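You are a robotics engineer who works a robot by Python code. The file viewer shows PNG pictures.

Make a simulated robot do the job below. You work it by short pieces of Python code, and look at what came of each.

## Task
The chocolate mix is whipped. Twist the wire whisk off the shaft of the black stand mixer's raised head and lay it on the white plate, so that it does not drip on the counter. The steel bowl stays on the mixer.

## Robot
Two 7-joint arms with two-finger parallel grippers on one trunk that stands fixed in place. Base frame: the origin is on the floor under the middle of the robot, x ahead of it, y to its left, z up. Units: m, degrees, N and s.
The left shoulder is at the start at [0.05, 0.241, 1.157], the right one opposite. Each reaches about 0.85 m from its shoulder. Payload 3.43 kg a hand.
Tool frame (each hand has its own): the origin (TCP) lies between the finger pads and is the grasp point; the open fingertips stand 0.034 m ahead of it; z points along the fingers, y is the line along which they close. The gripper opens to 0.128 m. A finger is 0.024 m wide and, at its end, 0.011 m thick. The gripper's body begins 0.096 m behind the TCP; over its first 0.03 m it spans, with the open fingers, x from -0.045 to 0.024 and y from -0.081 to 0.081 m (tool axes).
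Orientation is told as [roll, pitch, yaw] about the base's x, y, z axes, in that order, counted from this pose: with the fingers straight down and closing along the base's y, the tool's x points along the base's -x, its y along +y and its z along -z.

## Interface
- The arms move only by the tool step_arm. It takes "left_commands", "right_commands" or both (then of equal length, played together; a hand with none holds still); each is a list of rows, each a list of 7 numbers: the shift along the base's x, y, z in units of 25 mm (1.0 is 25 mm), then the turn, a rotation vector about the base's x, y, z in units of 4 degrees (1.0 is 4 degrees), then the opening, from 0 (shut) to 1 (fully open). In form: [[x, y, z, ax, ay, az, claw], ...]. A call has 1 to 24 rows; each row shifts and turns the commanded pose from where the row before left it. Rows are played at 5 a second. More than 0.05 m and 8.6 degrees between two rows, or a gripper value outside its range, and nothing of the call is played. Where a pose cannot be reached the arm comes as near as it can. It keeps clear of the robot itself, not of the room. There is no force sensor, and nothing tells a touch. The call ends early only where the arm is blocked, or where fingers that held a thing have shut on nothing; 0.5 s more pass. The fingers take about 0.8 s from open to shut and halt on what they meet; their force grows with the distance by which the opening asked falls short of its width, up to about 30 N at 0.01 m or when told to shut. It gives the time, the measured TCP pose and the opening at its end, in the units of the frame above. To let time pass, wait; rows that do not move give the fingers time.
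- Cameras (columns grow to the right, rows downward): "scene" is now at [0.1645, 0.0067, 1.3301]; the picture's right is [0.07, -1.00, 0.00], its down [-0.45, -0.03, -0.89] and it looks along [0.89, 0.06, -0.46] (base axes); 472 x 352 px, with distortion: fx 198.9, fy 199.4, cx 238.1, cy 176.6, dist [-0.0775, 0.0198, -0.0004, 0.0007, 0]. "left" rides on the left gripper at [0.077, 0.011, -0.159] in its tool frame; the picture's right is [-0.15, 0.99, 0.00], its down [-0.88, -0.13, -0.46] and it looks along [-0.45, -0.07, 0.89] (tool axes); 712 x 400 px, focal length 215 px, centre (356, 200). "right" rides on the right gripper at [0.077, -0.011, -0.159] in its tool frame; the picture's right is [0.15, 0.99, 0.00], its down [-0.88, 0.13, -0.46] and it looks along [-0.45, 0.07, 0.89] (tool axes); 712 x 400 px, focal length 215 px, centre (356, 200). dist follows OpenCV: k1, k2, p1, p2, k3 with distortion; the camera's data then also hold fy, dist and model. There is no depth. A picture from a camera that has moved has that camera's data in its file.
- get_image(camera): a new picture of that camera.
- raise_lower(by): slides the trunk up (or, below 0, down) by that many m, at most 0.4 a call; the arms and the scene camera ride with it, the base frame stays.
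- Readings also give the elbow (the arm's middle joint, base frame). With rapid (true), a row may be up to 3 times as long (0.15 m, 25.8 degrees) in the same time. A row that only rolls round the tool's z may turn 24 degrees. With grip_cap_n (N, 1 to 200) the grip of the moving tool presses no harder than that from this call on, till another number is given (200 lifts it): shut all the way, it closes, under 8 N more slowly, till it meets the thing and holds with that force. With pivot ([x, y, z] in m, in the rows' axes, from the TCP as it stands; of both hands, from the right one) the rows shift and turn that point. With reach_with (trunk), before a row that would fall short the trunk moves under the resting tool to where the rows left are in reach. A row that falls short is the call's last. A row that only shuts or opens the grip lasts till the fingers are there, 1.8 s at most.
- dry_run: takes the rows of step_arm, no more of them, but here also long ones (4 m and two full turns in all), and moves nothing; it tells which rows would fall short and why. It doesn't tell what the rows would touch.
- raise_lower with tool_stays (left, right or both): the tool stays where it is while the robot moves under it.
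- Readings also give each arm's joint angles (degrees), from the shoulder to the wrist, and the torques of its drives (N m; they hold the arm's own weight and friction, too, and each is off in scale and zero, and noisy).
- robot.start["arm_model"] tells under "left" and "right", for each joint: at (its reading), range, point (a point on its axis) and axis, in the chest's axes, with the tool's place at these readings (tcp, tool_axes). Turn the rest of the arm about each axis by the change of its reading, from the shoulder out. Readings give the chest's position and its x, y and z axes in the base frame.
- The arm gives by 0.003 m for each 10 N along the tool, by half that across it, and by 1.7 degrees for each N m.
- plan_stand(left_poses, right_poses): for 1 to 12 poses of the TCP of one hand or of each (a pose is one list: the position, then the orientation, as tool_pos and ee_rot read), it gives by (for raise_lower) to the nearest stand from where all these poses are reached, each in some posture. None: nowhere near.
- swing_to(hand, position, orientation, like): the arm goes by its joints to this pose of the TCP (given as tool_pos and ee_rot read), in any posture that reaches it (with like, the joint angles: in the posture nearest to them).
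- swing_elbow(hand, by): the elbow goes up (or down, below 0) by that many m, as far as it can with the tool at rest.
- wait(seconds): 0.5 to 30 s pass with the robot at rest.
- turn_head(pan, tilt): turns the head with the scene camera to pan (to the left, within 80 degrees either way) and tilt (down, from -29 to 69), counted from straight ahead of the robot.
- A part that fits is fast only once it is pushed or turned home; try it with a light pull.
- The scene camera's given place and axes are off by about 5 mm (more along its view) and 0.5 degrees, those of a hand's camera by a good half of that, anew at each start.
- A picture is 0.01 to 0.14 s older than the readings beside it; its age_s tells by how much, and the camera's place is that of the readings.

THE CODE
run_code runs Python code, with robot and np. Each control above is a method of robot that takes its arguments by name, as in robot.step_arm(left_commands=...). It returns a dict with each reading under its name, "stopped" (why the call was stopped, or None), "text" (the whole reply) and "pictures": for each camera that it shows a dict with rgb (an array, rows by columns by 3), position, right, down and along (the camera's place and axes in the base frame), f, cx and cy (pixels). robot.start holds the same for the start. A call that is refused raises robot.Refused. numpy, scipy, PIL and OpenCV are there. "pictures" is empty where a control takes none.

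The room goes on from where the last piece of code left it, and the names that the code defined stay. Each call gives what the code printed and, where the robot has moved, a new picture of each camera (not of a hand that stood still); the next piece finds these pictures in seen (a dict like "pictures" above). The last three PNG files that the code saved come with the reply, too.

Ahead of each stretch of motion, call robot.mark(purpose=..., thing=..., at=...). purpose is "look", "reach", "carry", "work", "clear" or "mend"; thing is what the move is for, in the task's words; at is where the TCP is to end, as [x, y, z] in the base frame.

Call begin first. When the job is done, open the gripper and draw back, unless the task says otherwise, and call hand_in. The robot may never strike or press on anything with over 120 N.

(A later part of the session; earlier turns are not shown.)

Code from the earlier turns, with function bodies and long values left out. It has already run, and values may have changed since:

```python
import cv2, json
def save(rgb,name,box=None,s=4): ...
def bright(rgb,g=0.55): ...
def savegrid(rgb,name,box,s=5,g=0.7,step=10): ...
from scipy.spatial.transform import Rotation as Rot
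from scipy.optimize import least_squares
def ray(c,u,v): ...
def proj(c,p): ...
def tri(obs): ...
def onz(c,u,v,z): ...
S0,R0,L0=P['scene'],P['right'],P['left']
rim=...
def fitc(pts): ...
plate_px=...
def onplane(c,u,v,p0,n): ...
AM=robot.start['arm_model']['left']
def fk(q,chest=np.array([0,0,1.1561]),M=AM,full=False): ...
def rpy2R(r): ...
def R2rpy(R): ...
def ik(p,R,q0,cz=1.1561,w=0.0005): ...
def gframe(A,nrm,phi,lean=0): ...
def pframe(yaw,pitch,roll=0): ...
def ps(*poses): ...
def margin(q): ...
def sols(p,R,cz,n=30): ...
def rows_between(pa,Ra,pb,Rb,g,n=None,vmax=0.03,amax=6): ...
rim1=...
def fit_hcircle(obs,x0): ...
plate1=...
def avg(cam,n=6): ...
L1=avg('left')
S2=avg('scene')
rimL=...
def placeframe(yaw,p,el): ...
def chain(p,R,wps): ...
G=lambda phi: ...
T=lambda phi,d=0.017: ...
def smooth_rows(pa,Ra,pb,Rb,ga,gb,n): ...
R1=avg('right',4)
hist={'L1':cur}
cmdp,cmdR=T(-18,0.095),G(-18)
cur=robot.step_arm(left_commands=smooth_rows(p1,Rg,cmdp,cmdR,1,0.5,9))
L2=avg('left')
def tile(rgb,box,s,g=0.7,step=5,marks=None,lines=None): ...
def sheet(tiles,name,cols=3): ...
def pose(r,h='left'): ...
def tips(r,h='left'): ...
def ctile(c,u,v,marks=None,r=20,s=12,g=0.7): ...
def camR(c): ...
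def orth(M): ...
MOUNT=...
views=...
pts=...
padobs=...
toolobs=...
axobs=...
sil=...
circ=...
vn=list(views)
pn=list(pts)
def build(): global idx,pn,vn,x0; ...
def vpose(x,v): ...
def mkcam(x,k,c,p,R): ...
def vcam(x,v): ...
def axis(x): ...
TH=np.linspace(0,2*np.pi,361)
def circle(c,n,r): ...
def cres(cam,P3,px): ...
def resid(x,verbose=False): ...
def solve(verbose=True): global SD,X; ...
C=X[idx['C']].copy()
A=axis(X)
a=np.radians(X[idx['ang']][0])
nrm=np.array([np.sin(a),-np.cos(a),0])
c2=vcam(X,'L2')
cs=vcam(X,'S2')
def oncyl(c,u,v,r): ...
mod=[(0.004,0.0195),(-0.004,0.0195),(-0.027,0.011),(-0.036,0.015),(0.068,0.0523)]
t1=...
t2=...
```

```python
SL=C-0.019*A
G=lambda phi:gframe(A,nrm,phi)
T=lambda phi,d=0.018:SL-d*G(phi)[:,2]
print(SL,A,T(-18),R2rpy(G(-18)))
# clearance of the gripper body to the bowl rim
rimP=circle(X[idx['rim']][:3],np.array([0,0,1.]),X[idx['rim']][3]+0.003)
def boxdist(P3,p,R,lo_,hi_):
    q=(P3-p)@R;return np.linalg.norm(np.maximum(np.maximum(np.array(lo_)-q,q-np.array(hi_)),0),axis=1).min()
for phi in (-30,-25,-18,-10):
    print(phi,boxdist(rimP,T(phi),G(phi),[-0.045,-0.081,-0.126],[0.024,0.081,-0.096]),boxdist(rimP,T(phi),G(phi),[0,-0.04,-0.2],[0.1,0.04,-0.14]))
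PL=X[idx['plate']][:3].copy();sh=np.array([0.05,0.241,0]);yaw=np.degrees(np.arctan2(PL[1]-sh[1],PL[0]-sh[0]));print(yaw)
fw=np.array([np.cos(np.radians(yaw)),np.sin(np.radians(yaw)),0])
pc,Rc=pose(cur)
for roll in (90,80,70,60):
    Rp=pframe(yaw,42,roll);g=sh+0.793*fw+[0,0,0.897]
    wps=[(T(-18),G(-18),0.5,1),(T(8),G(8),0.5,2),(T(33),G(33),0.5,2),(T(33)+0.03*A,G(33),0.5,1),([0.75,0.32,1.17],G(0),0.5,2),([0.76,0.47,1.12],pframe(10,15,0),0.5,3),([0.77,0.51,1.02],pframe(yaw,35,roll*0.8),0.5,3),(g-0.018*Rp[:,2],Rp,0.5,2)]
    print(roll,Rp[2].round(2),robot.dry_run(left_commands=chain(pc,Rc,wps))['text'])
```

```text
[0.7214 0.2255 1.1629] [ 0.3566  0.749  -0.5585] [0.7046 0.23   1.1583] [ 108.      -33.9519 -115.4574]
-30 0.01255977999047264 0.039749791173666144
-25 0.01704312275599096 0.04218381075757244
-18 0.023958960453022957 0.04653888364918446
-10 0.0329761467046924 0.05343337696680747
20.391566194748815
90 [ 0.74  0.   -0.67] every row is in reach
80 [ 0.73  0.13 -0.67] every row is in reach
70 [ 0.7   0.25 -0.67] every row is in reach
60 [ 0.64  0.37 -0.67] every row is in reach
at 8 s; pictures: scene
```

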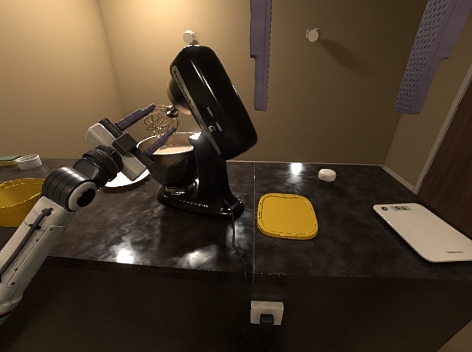

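```python
PHI0=-22
robot.mark(purpose="reach",thing="wire whisk",at=[float(x) for x in T(PHI0)])
def brief(r):
    print(r['stopped'],r['clock'],r['left_tool_pos'],r['left_ee_rot'],r['left_width']);print(' q',r['left_joint angles'],'tau',r['left_joint torques'],'chest',r['chest position'][2])
    p,R=pose(r);print(' err tool mm',(cmdR.T@(p-cmdp)*1000).round(1),'deg',np.degrees(cmdR.T@Rot.from_matrix(R@cmdR.T).as_rotvec()).round(2))
rows=smooth_rows(cmdp,cmdR,T(PHI0),G(PHI0),0.5,0.39,7)
cur=robot.step_arm(left_commands=rows);cmdp,cmdR=T(PHI0),G(PHI0);brief(cur)
L3=avg('left');S4=avg('scene');hist['L3']=cur
c3=mkcam(X,'left',L3,cmdp,cmdR)
mod=[(0.0045,0.019),(-0.0045,0.019),(-0.028,0.011),(-0.035,0.015),(0.068,0.0523)]
t1=tile(L3['rgb'],(310,130,410,230),8,0.6,5,lines=[proj(c3,circle(C+s*A,A,r)) for s,r in mod]+[proj(c3,[C-0.05*A,C+0.105*A])])
t2=tile(L3['rgb'],(310,130,410,230),8,0.6,5)
sheet([t1,t2],'a.png')
tile(S4['rgb'],(130,80,210,160),12,0.7,5).save('b.png')
tile(L3['rgb'],(250,0,440,230),5,0.6,10,lines=[proj(c3,circle(C+s*A,A,r)) for s,r in mod]+[proj(c3,[C-0.05*A,C+0.105*A])]).save('c.png')
```

```text
None 9.5 [0.7051, 0.229, 1.1586] [111.8, -33.8, -115.6] 0.0502
 q [46.7, 25.5, -17.9, 96.1, 14.4, -25.8, -32.4] tau [14.55, 1.86, 3.59, 3.95, -0.27, 1.14, -0.08] chest 1.0768
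 err tool mm [-0.7  0.7  0.8] deg [ 0.28 -0.17  0.1 ]
at 9 s; pictures: scene, left, a.png, b.png, c.png
```

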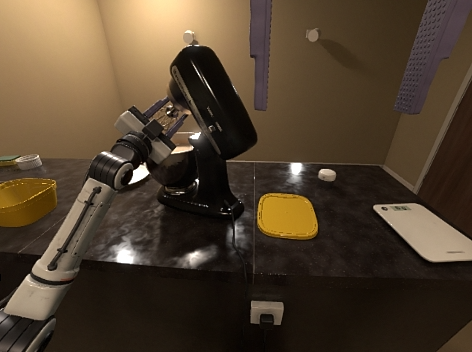

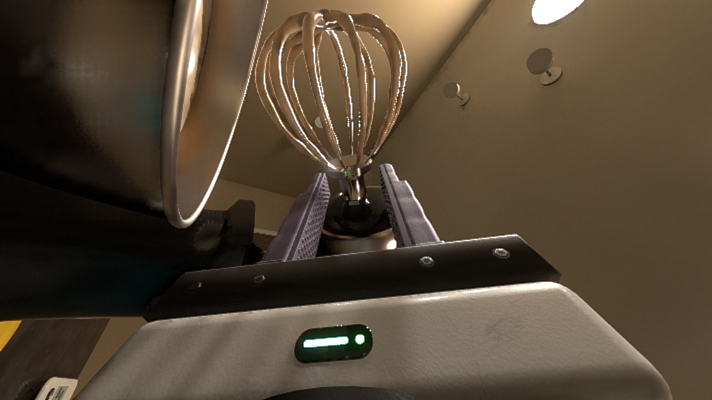

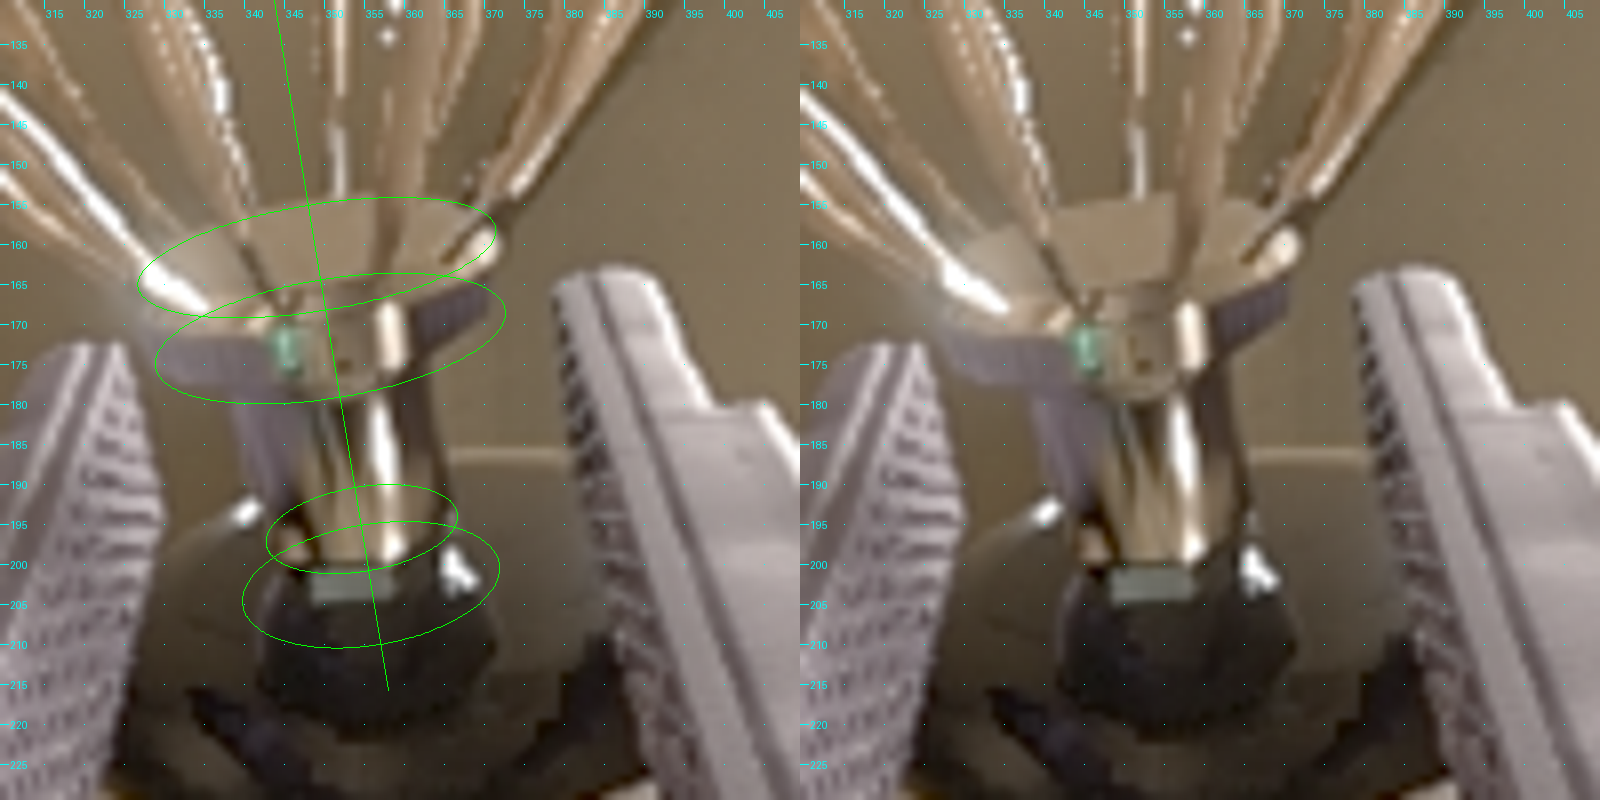

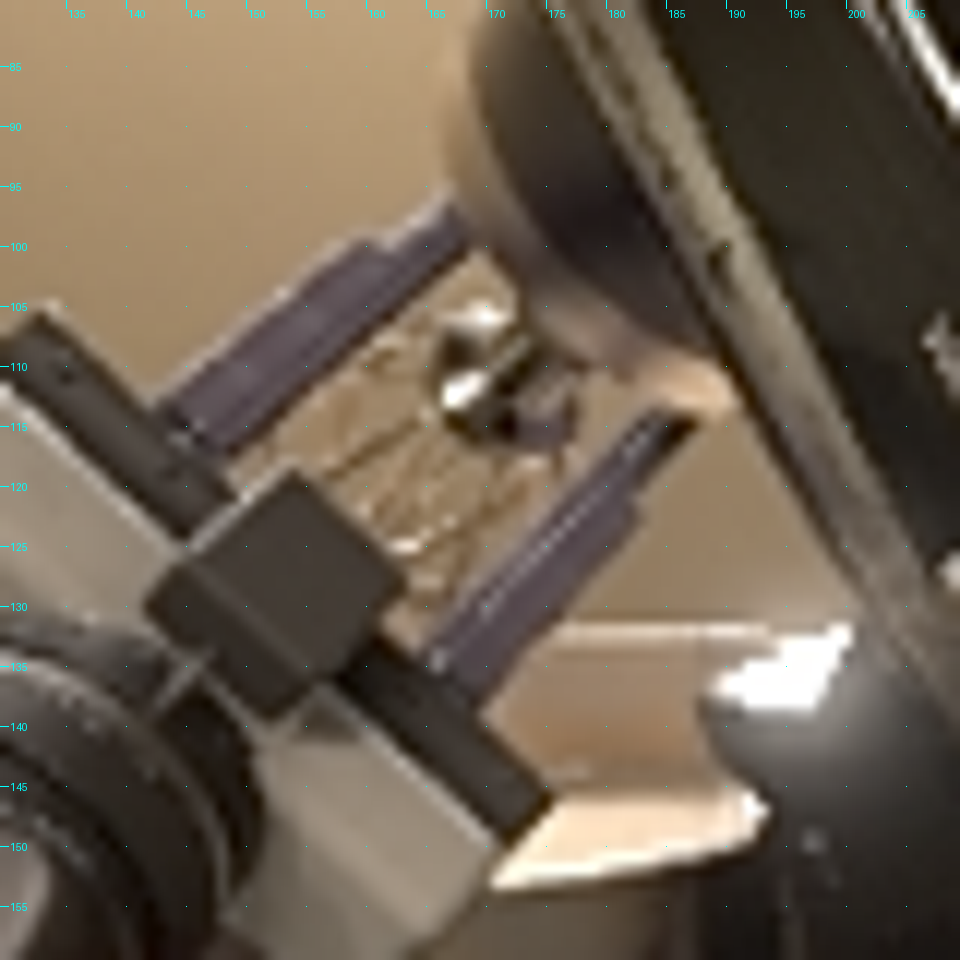

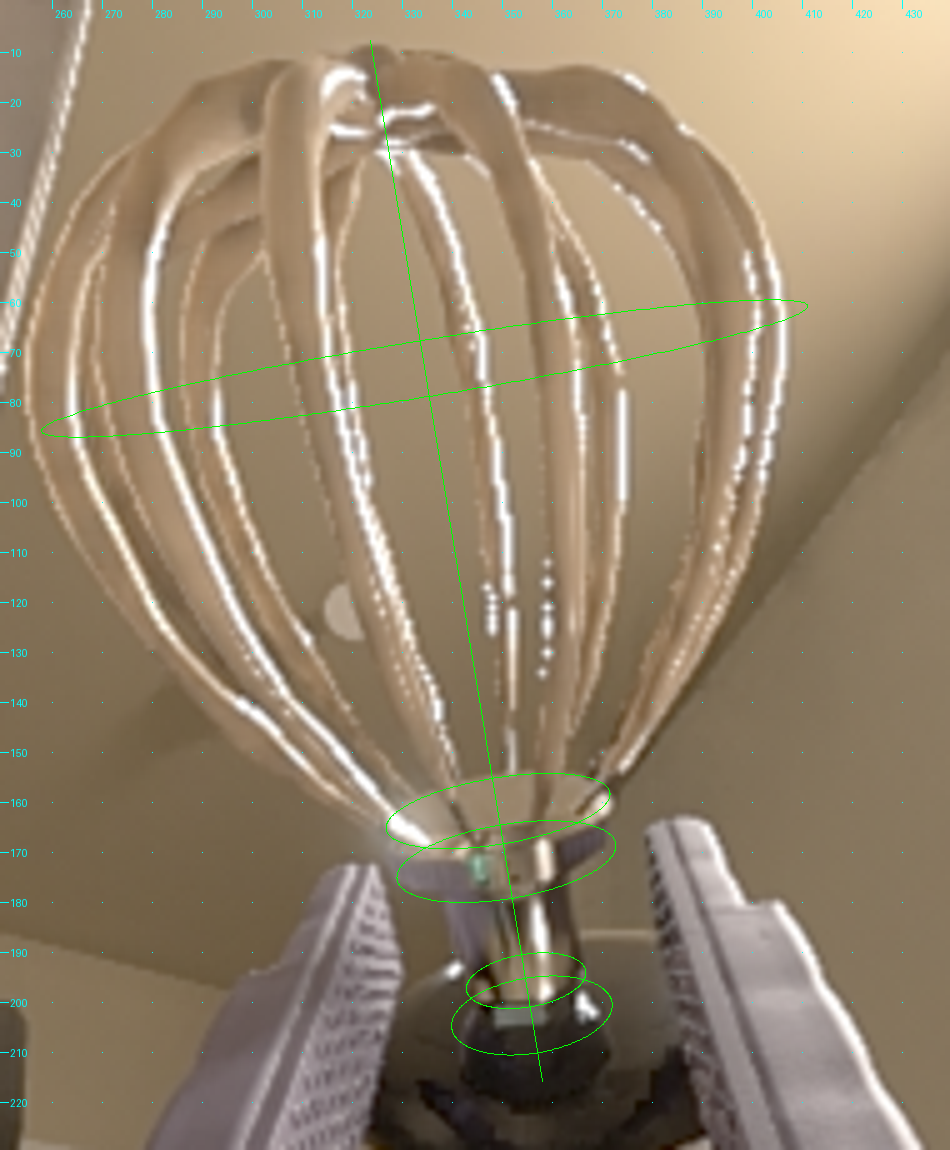

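```python
p,R=pose(cur)
def midR(Ra,Rb): return Rot.from_rotvec(Rot.from_matrix(Rb@Ra.T).as_rotvec()/2).as_matrix()@Ra
views['L3']=('left',L3,(p+cmdp)/2,midR(R,cmdR))
sheet([ctile(L3,320,122),ctile(L3,455,93),ctile(L3,542,64),ctile(L3,60,380),ctile(L3,350,170,r=24,s=10,g=0.5),ctile(L3,354,200,r=24,s=10,g=0.4)],'a.png')
```

```text
at 9 s; pictures: a.png
```

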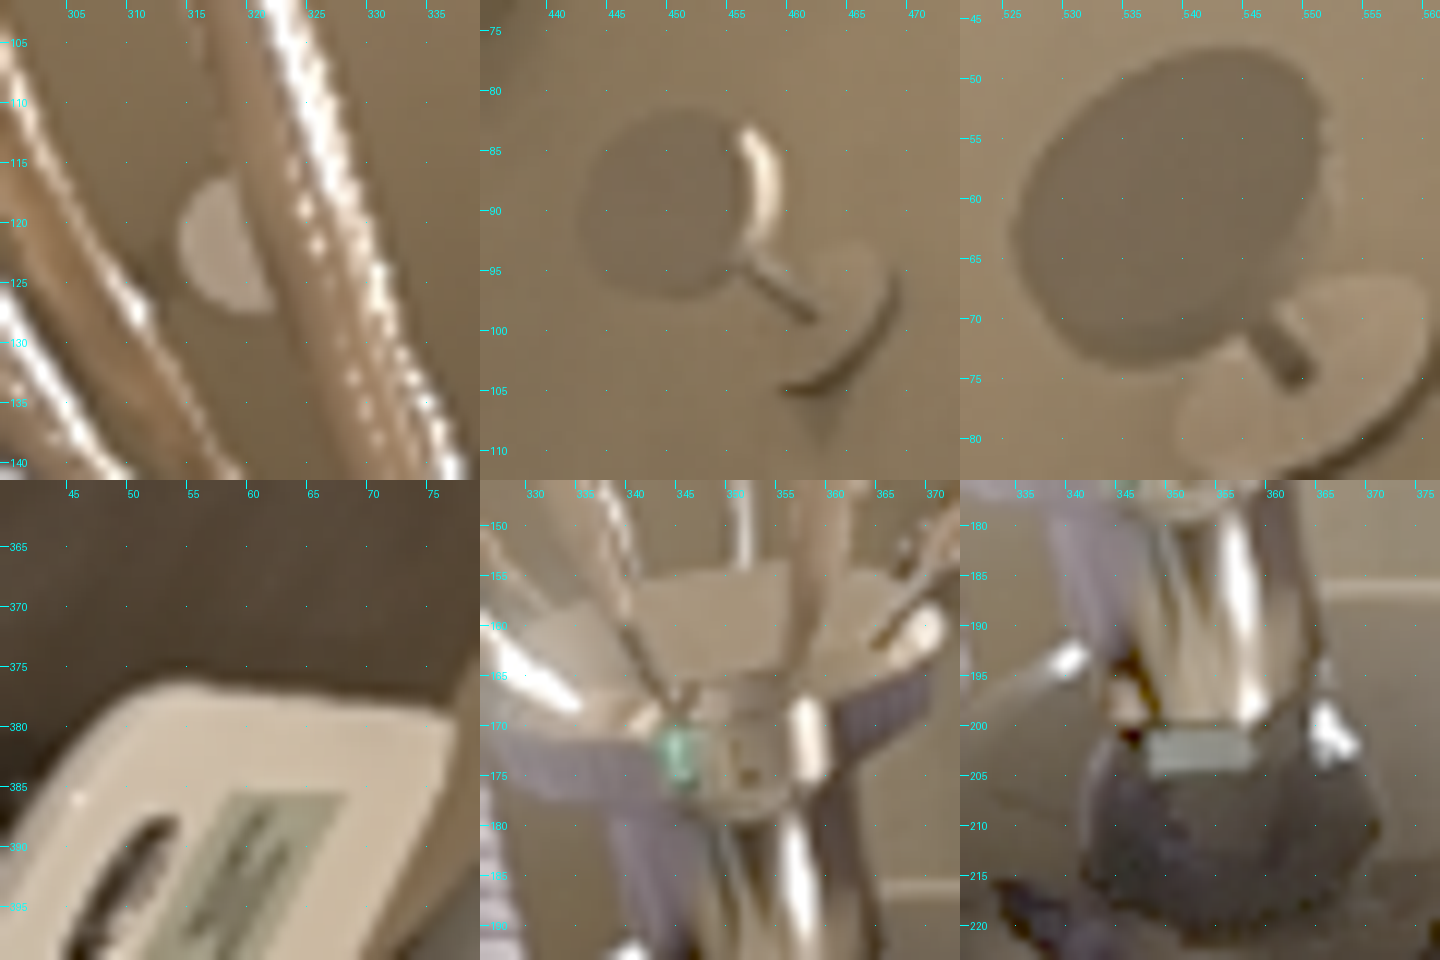

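```python
pts['lamp2']['L3']=(320,121.9);pts['c1']['L3']=(449.8,89.5);pts['c2']['L3']=(538.8,60.7);pts['c3']['L3']=(549.5,74.5)
axobs['collar']['L3']=(349.3,166.2);axobs['tip']['L3']=(325.5,20.5)
sil=[s for s in sil if s[0]!='cage']+[('cage','L2',(398.5,80)),('sl','L3',(338.2,180)),('sl','L3',(340.5,190)),('sl','L3',(363.3,180)),('sl','L3',(365,189)),('boss','L3',(341.3,213)),('boss','L3',(371.6,210))]
solve(False)
C=X[idx['C']].copy();A2=axis(X)
p3,R3=vpose(X,'L3');print('collar in tool',R3.T@(C-p3),'axis',R3.T@A2,'actual-cmd',cmdR.T@(p3-cmdp))
c3=vcam(X,'L3');Aold=A;A=A2
print('collar bottom',oncyl(c3,350,169,0.019),'collar top',oncyl(c3,351,179.3,0.019),'sleeve top',oncyl(c3,353,200.2,0.011),'shaft top',oncyl(c3,353,204.7,0.006))
print('sleeve in tool',R3.T@(C-0.019*A-p3))
```

```text
scene [-0.0019  0.0002  0.0059 -0.0143 -0.0066  0.0051] [0.0013 0.0011 0.001  0.0025 0.0028 0.0021]
left [ 0.0021 -0.0003  0.0007 -0.0052  0.0022 -0.0005] [0.0005 0.0005 0.0007 0.0023 0.0018 0.0019]
right [-0.004  -0.0005  0.0033 -0.0029 -0.0001 -0.0015] [0.0008 0.0007 0.0008 0.0031 0.0032 0.0032]
lid [ 0.6641 -0.1     0.8668] [0.0018 0.0014 0.0018]
logo [ 0.5135 -0.483   0.8762] [0.003  0.0051 0.0044]
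timer [ 0.8219 -0.2507  0.9092] [0.0033 0.0026 0.0023]
btn [ 0.6787 -0.4031  0.881 ] [0.002  0.0029 0.0021]
lcd [ 0.6838 -0.4567  0.8803] [0.0021 0.0033 0.0023]
lamp2 [ 2.6378 -0.5798  1.6077] [0.0342 0.0133 0.0077]
lamp1 [2.6498 0.7399 1.6107] [0.2302 0.068  0.0307]
c1 [2.207  0.2971 2.2826] [0.0375 0.0046 0.0255]
c2 [1.7561 0.6586 2.2888] [0.0178 0.0046 0.0161]
c3 [1.782  0.6643 2.4658] [0.0194 0.0049 0.0196]
lever [0.6037 0.1038 1.1358] [0.0026 0.0021 0.0017]
cord [0.6667 0.0878 0.8975] [0.0054 0.0024 0.0057]
C [0.7281 0.2396 1.1522] [0.0011 0.0008 0.0006]
ang [64.8067 56.2549] [0.5162 0.2529]
tiplen [0.0986] [0.0008]
sl [0.011] [0.0002]
cage [0.0511] [0.0008]
boss [0.0145] [0.0003]
rim [0.7564 0.263  1.0559 0.1078] [0.0016 0.0011 0.0007 0.0008]
plate [0.8563 0.5404 0.88   0.1015] [0.015  0.0116 0.0087 0.0025]
plan [0.7275 0.1983 1.1924 0.0529 0.02  ] [0.0015 0.0013 0.0009 0.0005 0.0005]
collar in tool [ 0.0191 -0.0007  0.0177] axis [ 1.      0.0041 -0.0036] actual-cmd [-0.0001  0.0006  0.0002]
collar bottom 0.004051567140863075 collar top -0.004396511955563389 sleeve top -0.02699110169624054 shaft top -0.034210331642029454
sleeve in tool [ 0.0001 -0.0008  0.0178]
at 9 s; pictures: none, as the robot has not moved
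```

```python
tau_free=np.array(cur['left_joint torques']);q_free=np.array(cur['left_joint angles'])
A=Aold
robot.mark(purpose="reach",thing="wire whisk",at=[float(x) for x in cmdp])
d=-0.0005*cmdR[:,1]
cur=robot.step_arm(left_commands=[[float(x) for x in d/0.025]+[0,0,0,0.25],[0,0,0,0,0,0,0]]);cmdp=cmdp+d;brief(cur)
L4=avg('left',3);hist['L4']=cur
sheet([tile(L3['rgb'],(310,130,410,230),8,0.6,5),tile(L4['rgb'],(310,130,410,230),8,0.6,5)],'a.png')
```

```text
None 10.4 [0.7046, 0.2297, 1.1575] [111.9, -33.8, -115.7] 0.0208
 q [46.8, 25.4, -18.0, 96.0, 14.3, -25.9, -32.4] tau [13.37, 1.62, 3.16, 3.92, -0.15, 1.02, -0.12] chest 1.0768
 err tool mm [ 0.2  0.9 -0.1] deg [ 0.24 -0.24  0.07]
at 10 s; pictures: scene, left, a.png
```

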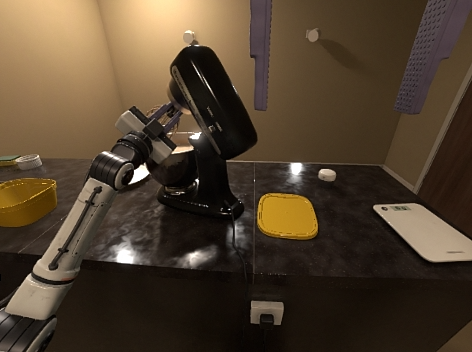

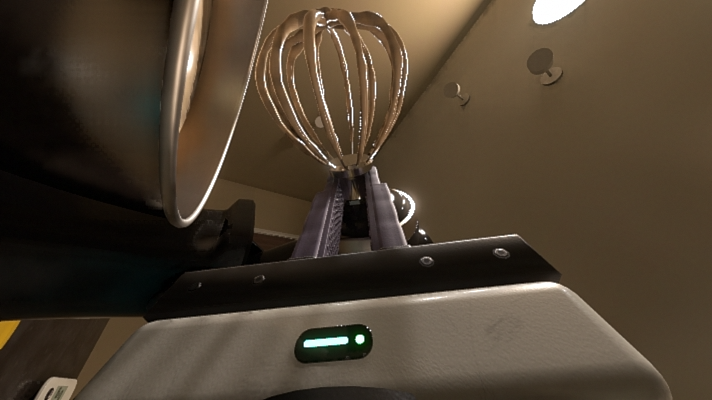

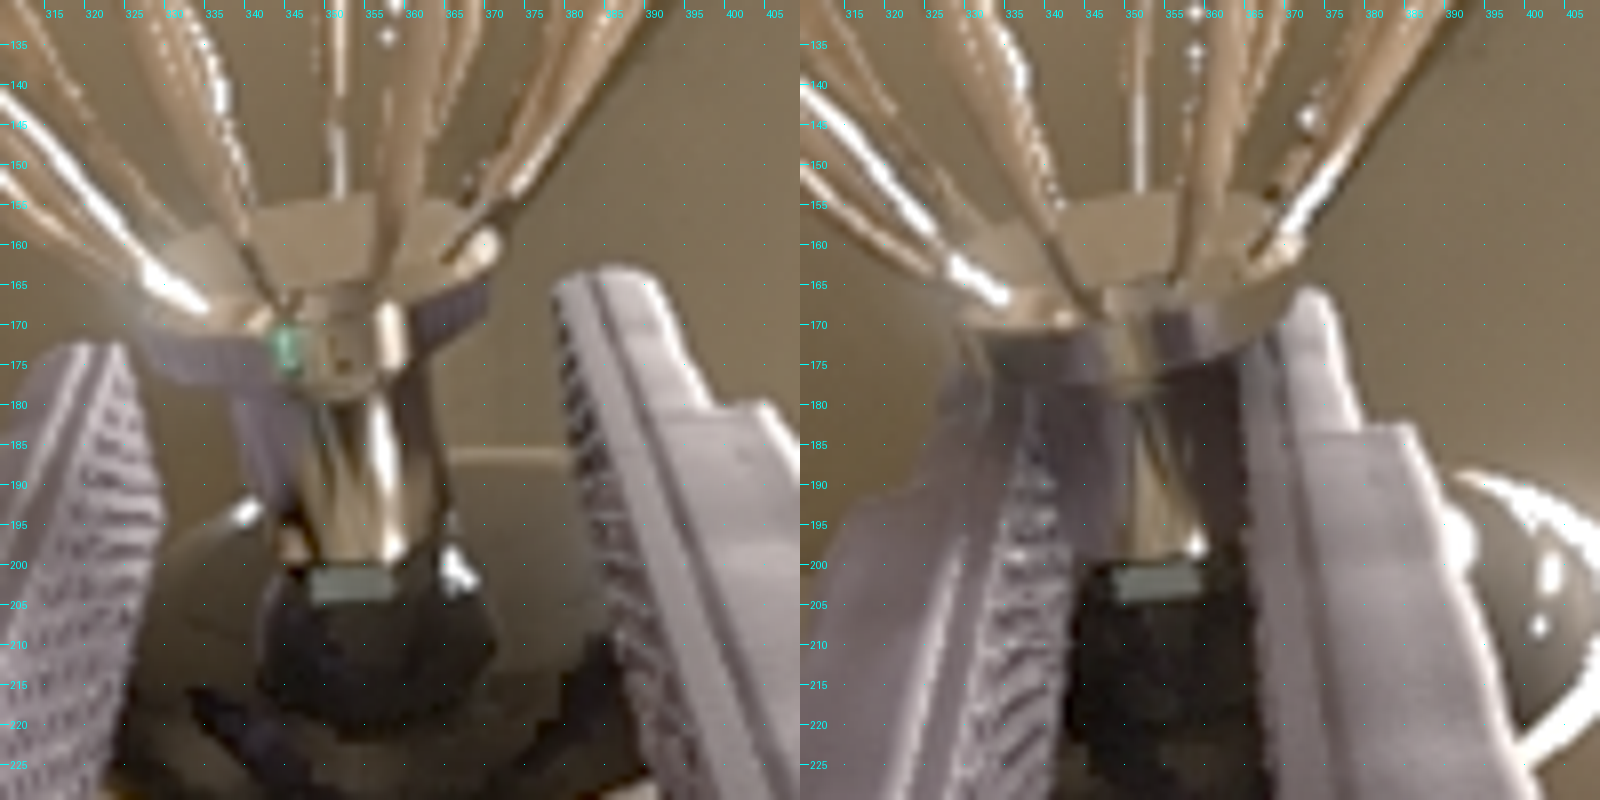

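```python
def jac(q,cz=1.077):
    R=np.eye(3);P_,Rt,pp=fk(q,np.array([0,0,cz]),full=True);g=P_+0.018*Rt[:,2];J=np.zeros((6,7))
    for i in range(7):
        ax=np.array(AM['axis'][i]);ax=ax/np.linalg.norm(ax);w=R@ax
        J[:3,i]=np.cross(w,g-pp[i]);J[3:,i]=w
        R=R@Rot.from_rotvec(ax*np.radians(q[i]-AM['at'][i])).as_matrix()
    return J
PIV=cmdp+0.018*cmdR[:,2];phi=PHI0
def twist(dphi,n,ds=0.0):
    global cmdp,cmdR,phi,cur,PIV
    rows=[];p,R=cmdp,cmdR
    for i in range(n):
        Q=Rot.from_rotvec(A*np.radians(dphi/n)).as_matrix()
        pn_=PIV+Q@(p-PIV)+A*ds/n;Rn=Q@R
        rows+=rows_between(p,R,pn_,Rn,0,1);p,R=pn_,Rn
    cur=robot.step_arm(left_commands=rows);cmdp,cmdR=p,R;phi+=dphi;PIV=PIV+A*ds;print('phi',phi);brief(cur)
robot.mark(purpose="work",thing="wire whisk",at=[float(x) for x in T(25)])
twist(12,4)
L5=avg('left',3);S5=avg('scene',3);hist['L5']=cur
sheet([tile(L4['rgb'],(245,0,425,230),4,0.6,10),tile(L5['rgb'],(245,0,425,230),4,0.6,10)],'a.png')
```

```text
phi -10
None 11.8 [0.7044, 0.2302, 1.1611] [100.2, -34.0, -115.6] 0.0208
 q [56.3, 38.2, -28.4, 94.5, 37.0, -30.5, -36.6] tau [13.63, 2.57, 4.25, 3.2, 0.14, 1.3, -0.11] chest 1.0768
 err tool mm [-1.5  0.3  0.3] deg [-0.12 -0.11 -0.07]
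at 12 s; pictures: scene, left, a.png
```

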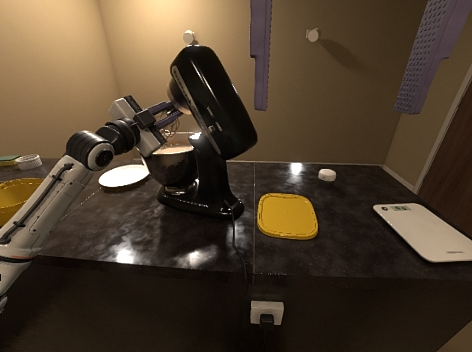

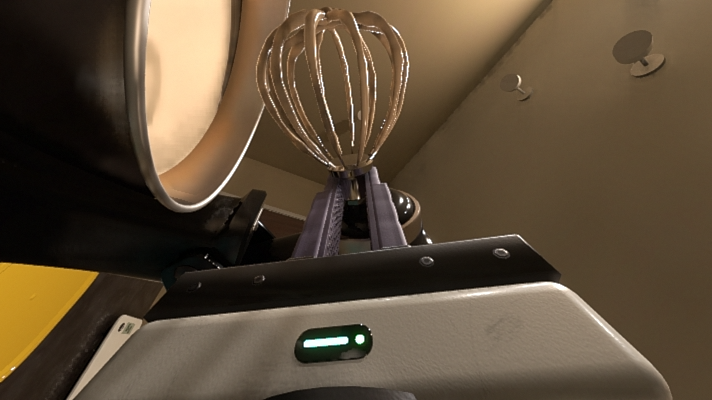

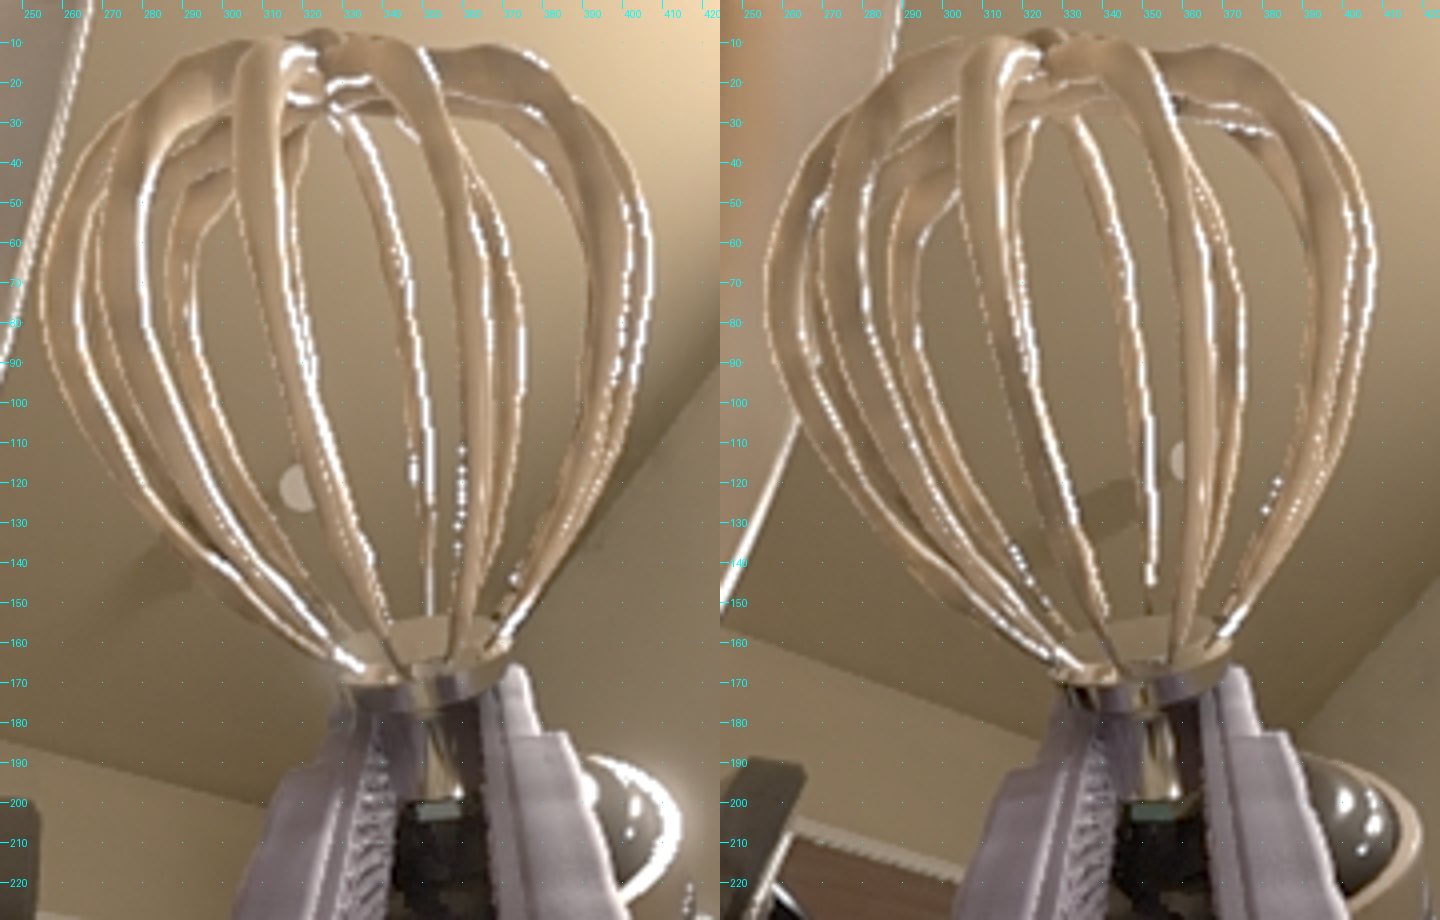

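```python
twist(16,4)
L6=avg('left',3);S6=avg('scene',3);hist['L6']=cur
sheet([tile(L5['rgb'],(245,0,425,230),4,0.6,10),tile(L6['rgb'],(245,0,425,230),4,0.6,10)],'a.png')
def shift(a,b,box):
    g=lambda c:np.sqrt(np.asarray(c['rgb'],np.float32).mean(2))[box[1]:box[3],box[0]:box[2]].copy()
    W=np.eye(2,3,dtype=np.float32);cv2.findTransformECC(g(a),g(b),W,cv2.MOTION_TRANSLATION);return W[:,2]
print('head',shift(S2,S6,(175,40,245,90)),'foot',shift(S2,S6,(190,190,250,225)),'ref',shift(S2,S6,(255,160,345,245)))
```

```text
phi 6
None 13.1 [0.7069, 0.2351, 1.1644] [83.9, -33.8, -115.6] 0.0208
 q [70.9, 44.3, -37.9, 85.5, 70.9, -40.8, -57.0] tau [15.24, -0.04, 5.33, 3.68, 0.69, 1.16, 0.1] chest 1.0768
 err tool mm [1.2 1.2 0.4] deg [ 0.18 -0.1   0.16]
head [ 0.1411 -0.2567] foot [ 0.0931 -0.1463] ref [ 0.063  -0.1329]
at 13 s; pictures: scene, left, a.png
```

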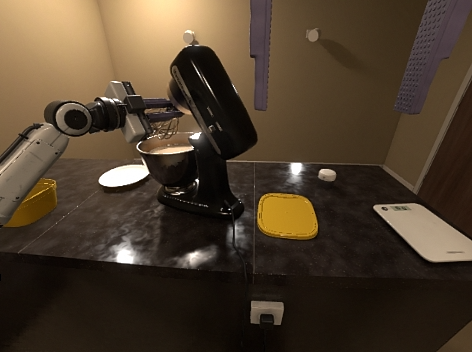

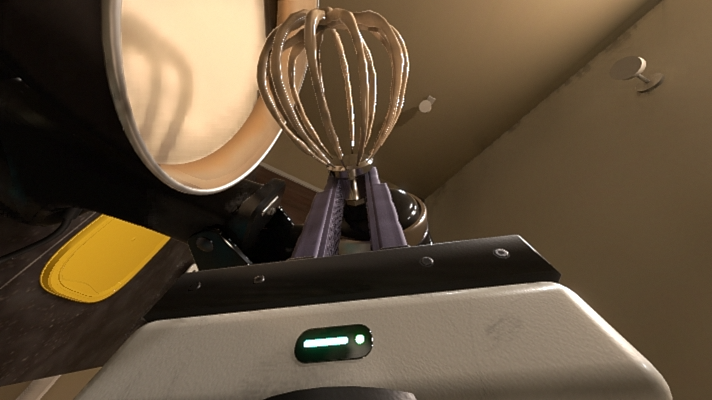

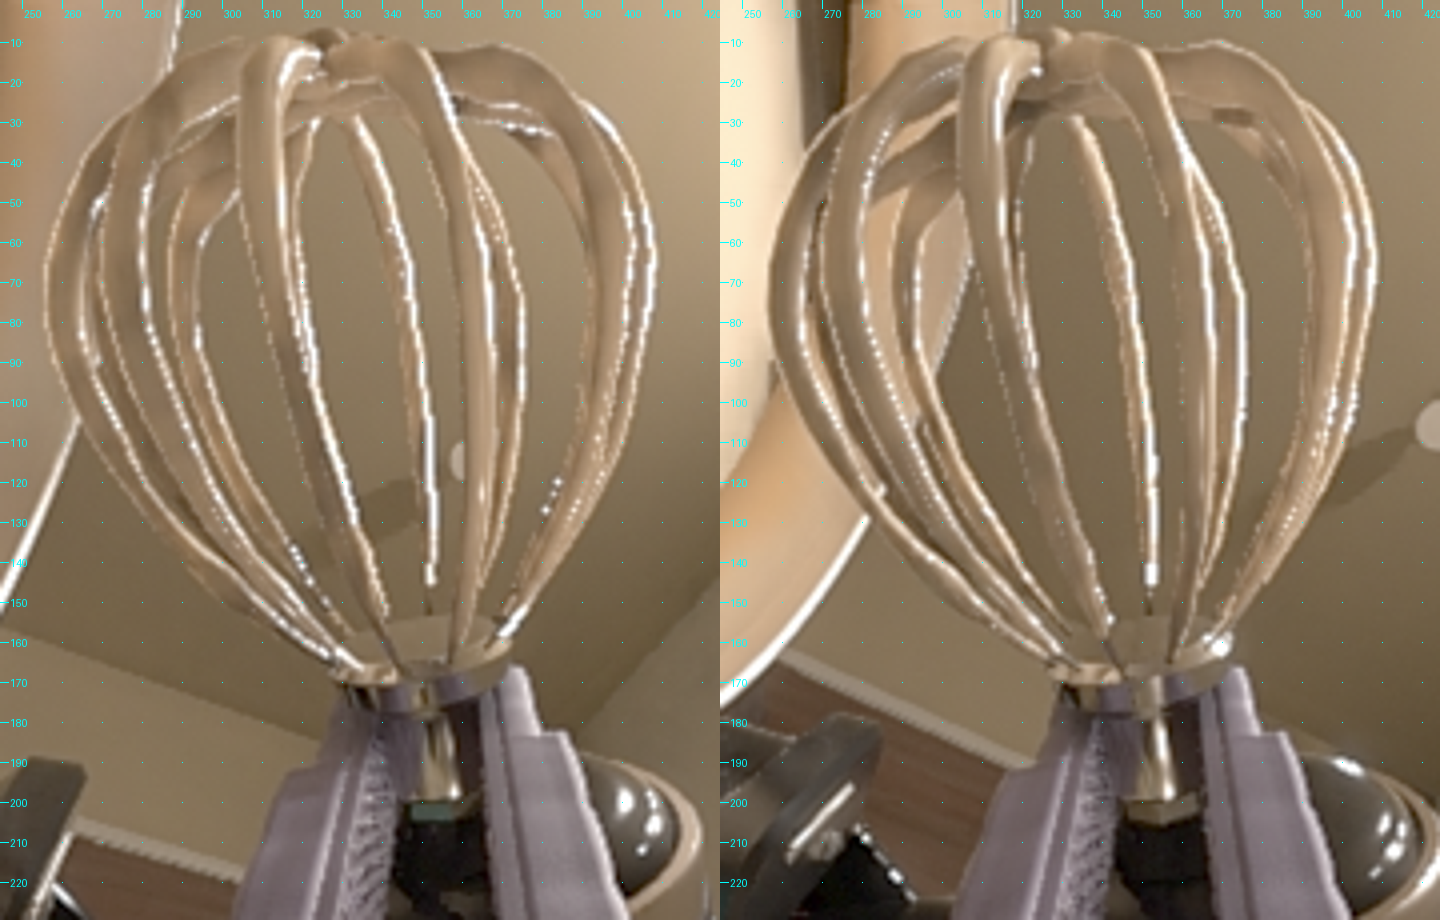

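```python
twist(14,4)
L7=avg('left',3);S7=avg('scene',3);hist['L7']=cur
sheet([tile(L6['rgb'],(245,0,425,230),4,0.6,10),tile(L7['rgb'],(245,0,425,230),4,0.6,10)],'a.png')
print('head',shift(S2,S7,(185,40,245,80)),'foot',shift(S2,S7,(190,190,250,225)),'ref',shift(S2,S7,(255,160,345,245)))
```

```text
phi 20
None 14.3 [0.7077, 0.2374, 1.1674] [70.0, -33.8, -115.2] 0.0208
 q [80.8, 40.3, -39.1, 71.8, 84.5, -57.8, -70.8] tau [16.63, -1.26, 5.02, 3.43, 1.05, 0.88, -0.07] chest 1.0768
 err tool mm [ 1.6  0.4 -0.9] deg [-0.14  0.25  0.07]
head [ 0.1431 -0.1987] foot [ 0.0574 -0.1523] ref [ 0.0749 -0.1468]
at 14 s; pictures: scene, left, a.png
```

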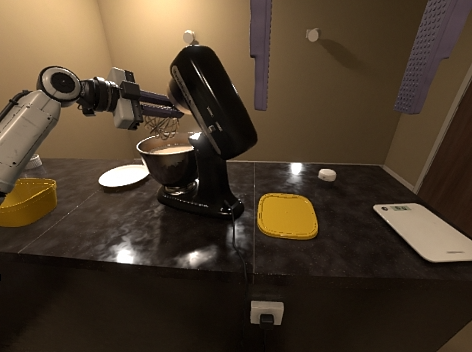

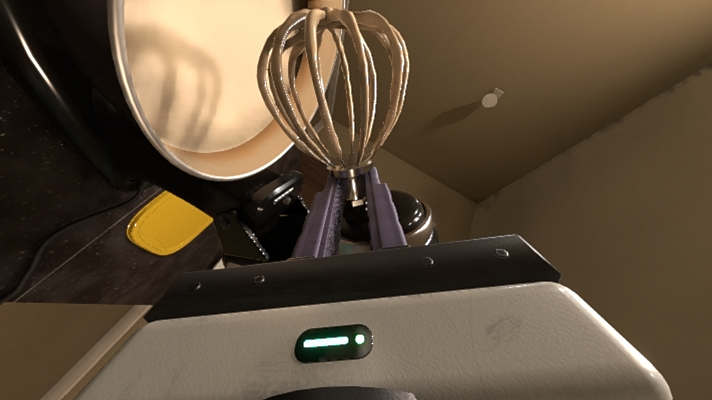

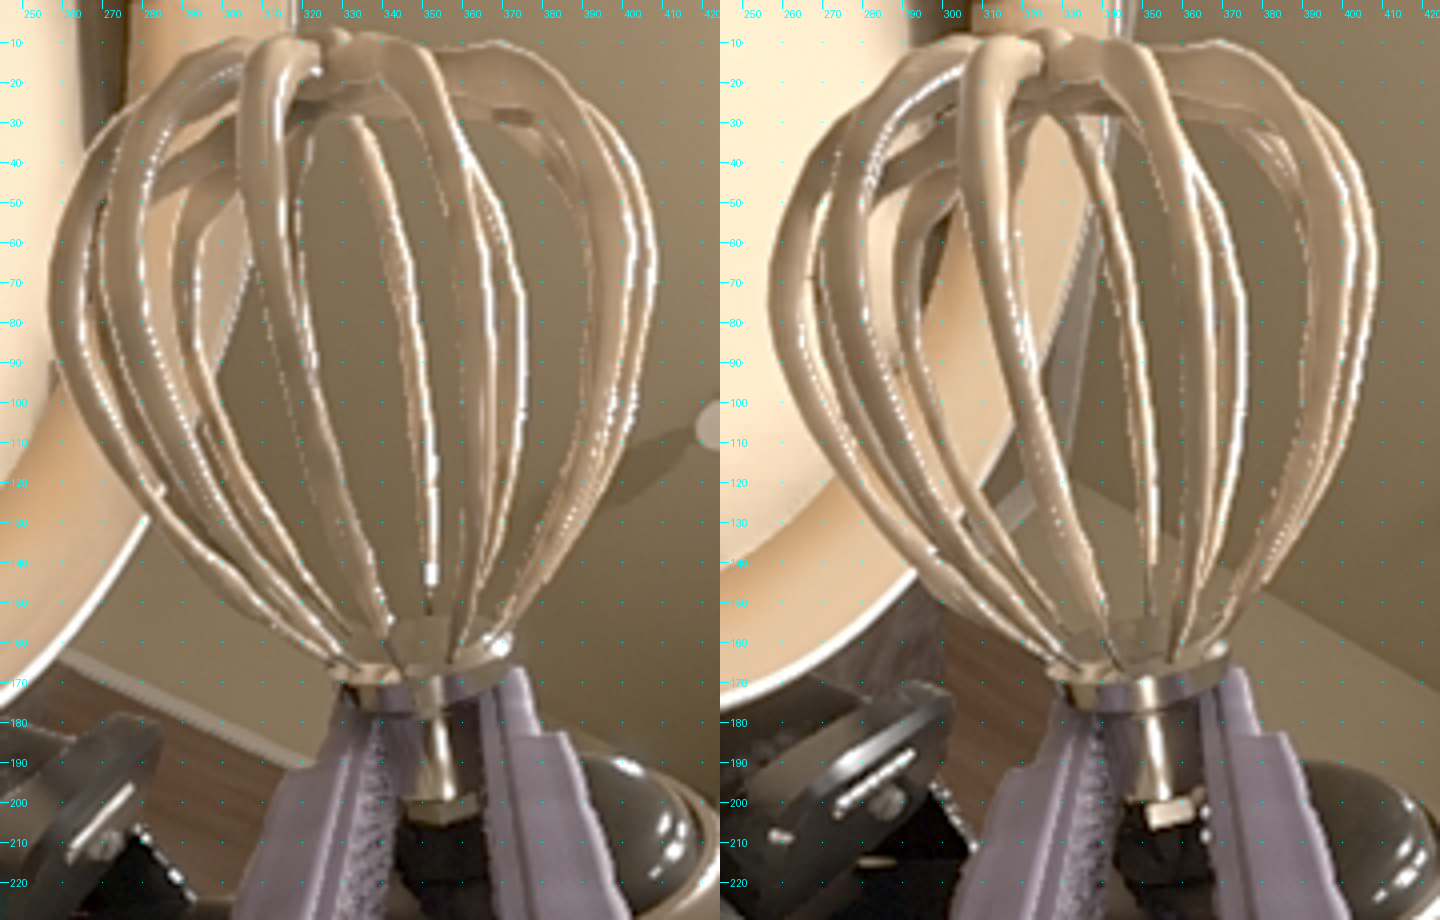

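```python
twist(5,2,0.002)
L8=avg('left',3);S8=avg('scene',3);hist['L8']=cur
sheet([tile(L7['rgb'],(320,145,420,235),8,0.5,5),tile(L8['rgb'],(320,145,420,235),8,0.5,5)],'a.png')
print('head',shift(S2,S8,(185,40,245,80)),'foot',shift(S2,S8,(190,190,250,225)),'ref',shift(S2,S8,(255,160,345,245)))
J=jac(np.array(cur['left_joint angles']));print('torque per 10 N pull',J[:3].T@A*10,'per Nm twist',J[3:].T@A)
```

```text
phi 25
None 15.2 [0.7086, 0.2362, 1.168] [64.8, -34.0, -115.2] 0.0208
 q [84.9, 37.8, -39.7, 64.6, 87.4, -64.3, -75.1] tau [16.02, 0.18, 5.02, 2.33, 0.48, 1.2, -0.16] chest 1.0768
 err tool mm [-1.3 -0.6  0.3] deg [ 0.06  0.17 -0.13]
head [ 0.0117 -0.1316] foot [ 0.0338 -0.1424] ref [ 0.0151 -0.1429]
torque per 10 N pull [-4.0533  5.0123 -1.6912 -4.052  -2.2124 -0.6501  0.    ] per Nm twist [-0.749  -0.5246 -0.7789  0.0707  0.2289 -0.9667 -0.004 ]
at 15 s; pictures: scene, left, a.png
```

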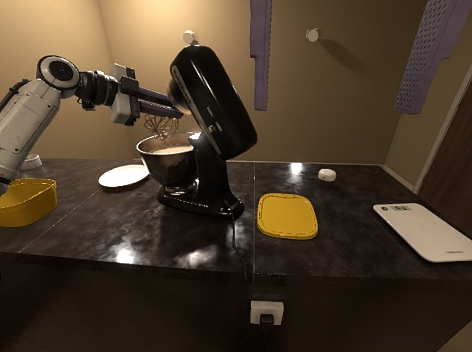

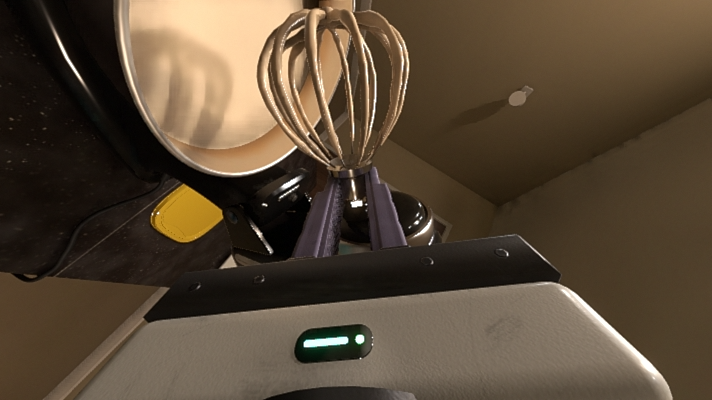

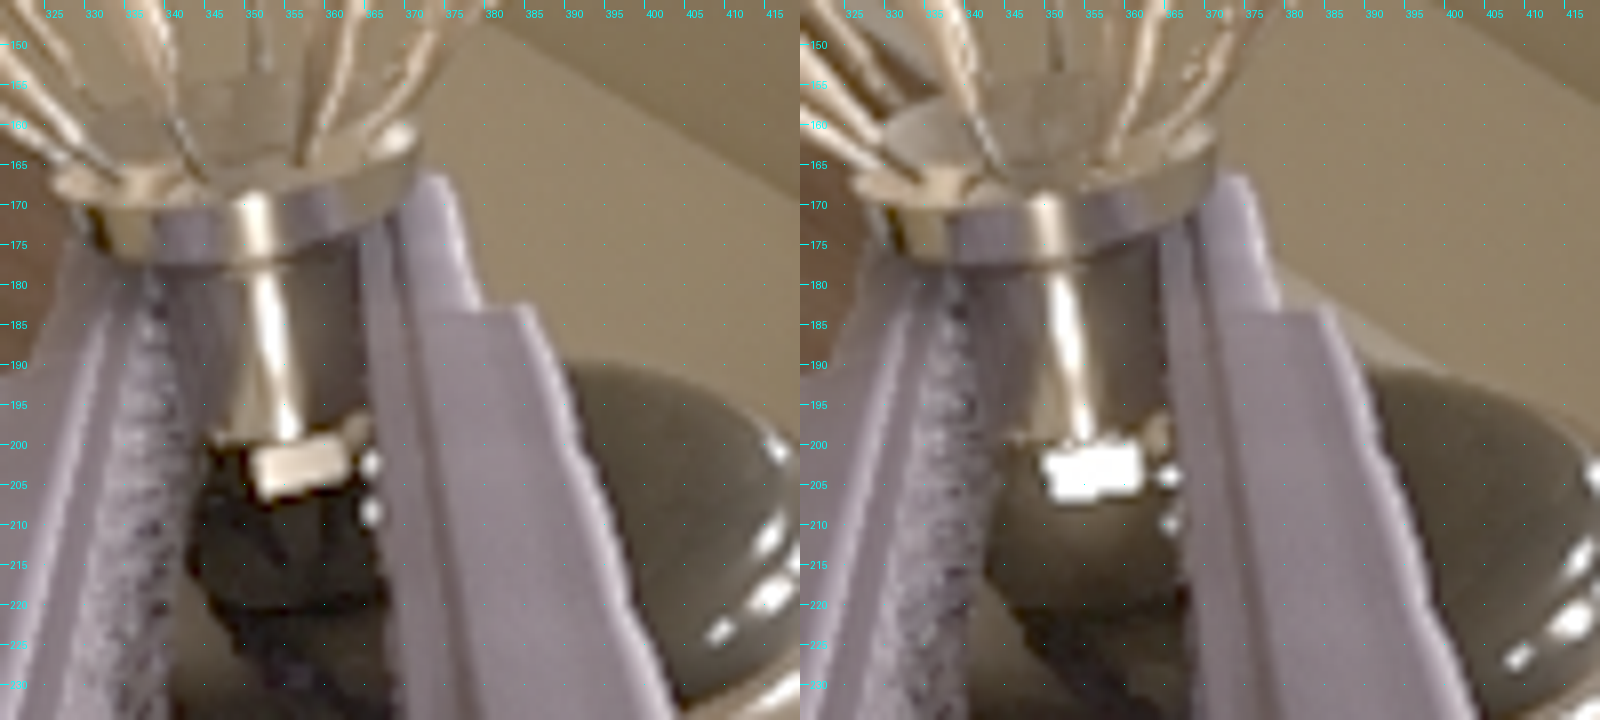

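```python
robot.mark(purpose="work",thing="wire whisk",at=[float(x) for x in cmdp+0.025*A])
twist(0,2,0.003)
L9=avg('left',3);S9=avg('scene',3);hist['L9']=cur
sheet([tile(L8['rgb'],(320,145,420,235),8,0.5,5),tile(L9['rgb'],(320,145,420,235),8,0.5,5)],'a.png')
print('head',shift(S2,S9,(185,40,245,80)),'foot',shift(S2,S9,(190,190,250,225)),'ref',shift(S2,S9,(255,160,345,245)))
# whisk envelope in the tool frame and its clearance to the bowl's rim on the way off
prof=np.array([(-0.027,0.011),(-0.0045,0.019),(0.0045,0.02),(0.015,0.029),(0.03,0.041),(0.045,0.048),(0.06,0.052),(0.072,0.0525),(0.083,0.049),(0.092,0.041),(0.098,0.03),(0.103,0.015),(0.105,0.0)])
th=np.linspace(0,2*np.pi,48,endpoint=False)
ss=np.linspace(0,len(prof)-1,50);pr=np.c_[np.interp(ss,range(len(prof)),prof[:,0]),np.interp(ss,range(len(prof)),prof[:,1])]
WH=np.array([[0.019+s,r*np.cos(t),0.018+r*np.sin(t)] for s,r in pr for t in th])
from scipy.spatial import cKDTree
rimT=cKDTree(circle(X[idx['rim']][:3],np.array([0,0,1.]),X[idx['rim']][3]))
for d in (-0.005,0,0.005,0.01,0.015,0.02,0.025,0.03):
    W=cmdp+d*A+WH@cmdR.T;print(round(d+0.005,3),rimT.query(W)[0].min().round(4),W[:,2].min().round(4))
```

```text
phi 25
None 15.9 [0.7115, 0.2388, 1.1663] [64.8, -34.0, -115.3] 0.0208
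 q [84.7, 37.7, -39.5, 64.0, 87.7, -64.2, -75.9] tau [16.37, 0.03, 4.99, 2.49, 0.42, 1.14, -0.12] chest 1.0768
 err tool mm [-0.4  0.6  1.4] deg [ 0.11  0.1  -0.1 ]
head [ 0.0642 -0.1783] foot [ 0.0489 -0.1435] ref [ 0.0037 -0.1467]
0.0 0.0545 1.0651
0.005 0.0512 1.0623
0.01 0.0476 1.0595
0.015 0.0437 1.0567
0.02 0.0398 1.054
0.025 0.0358 1.0512
0.03 0.0317 1.0484
0.035 0.0275 1.0456
at 16 s; pictures: scene, a.png
```

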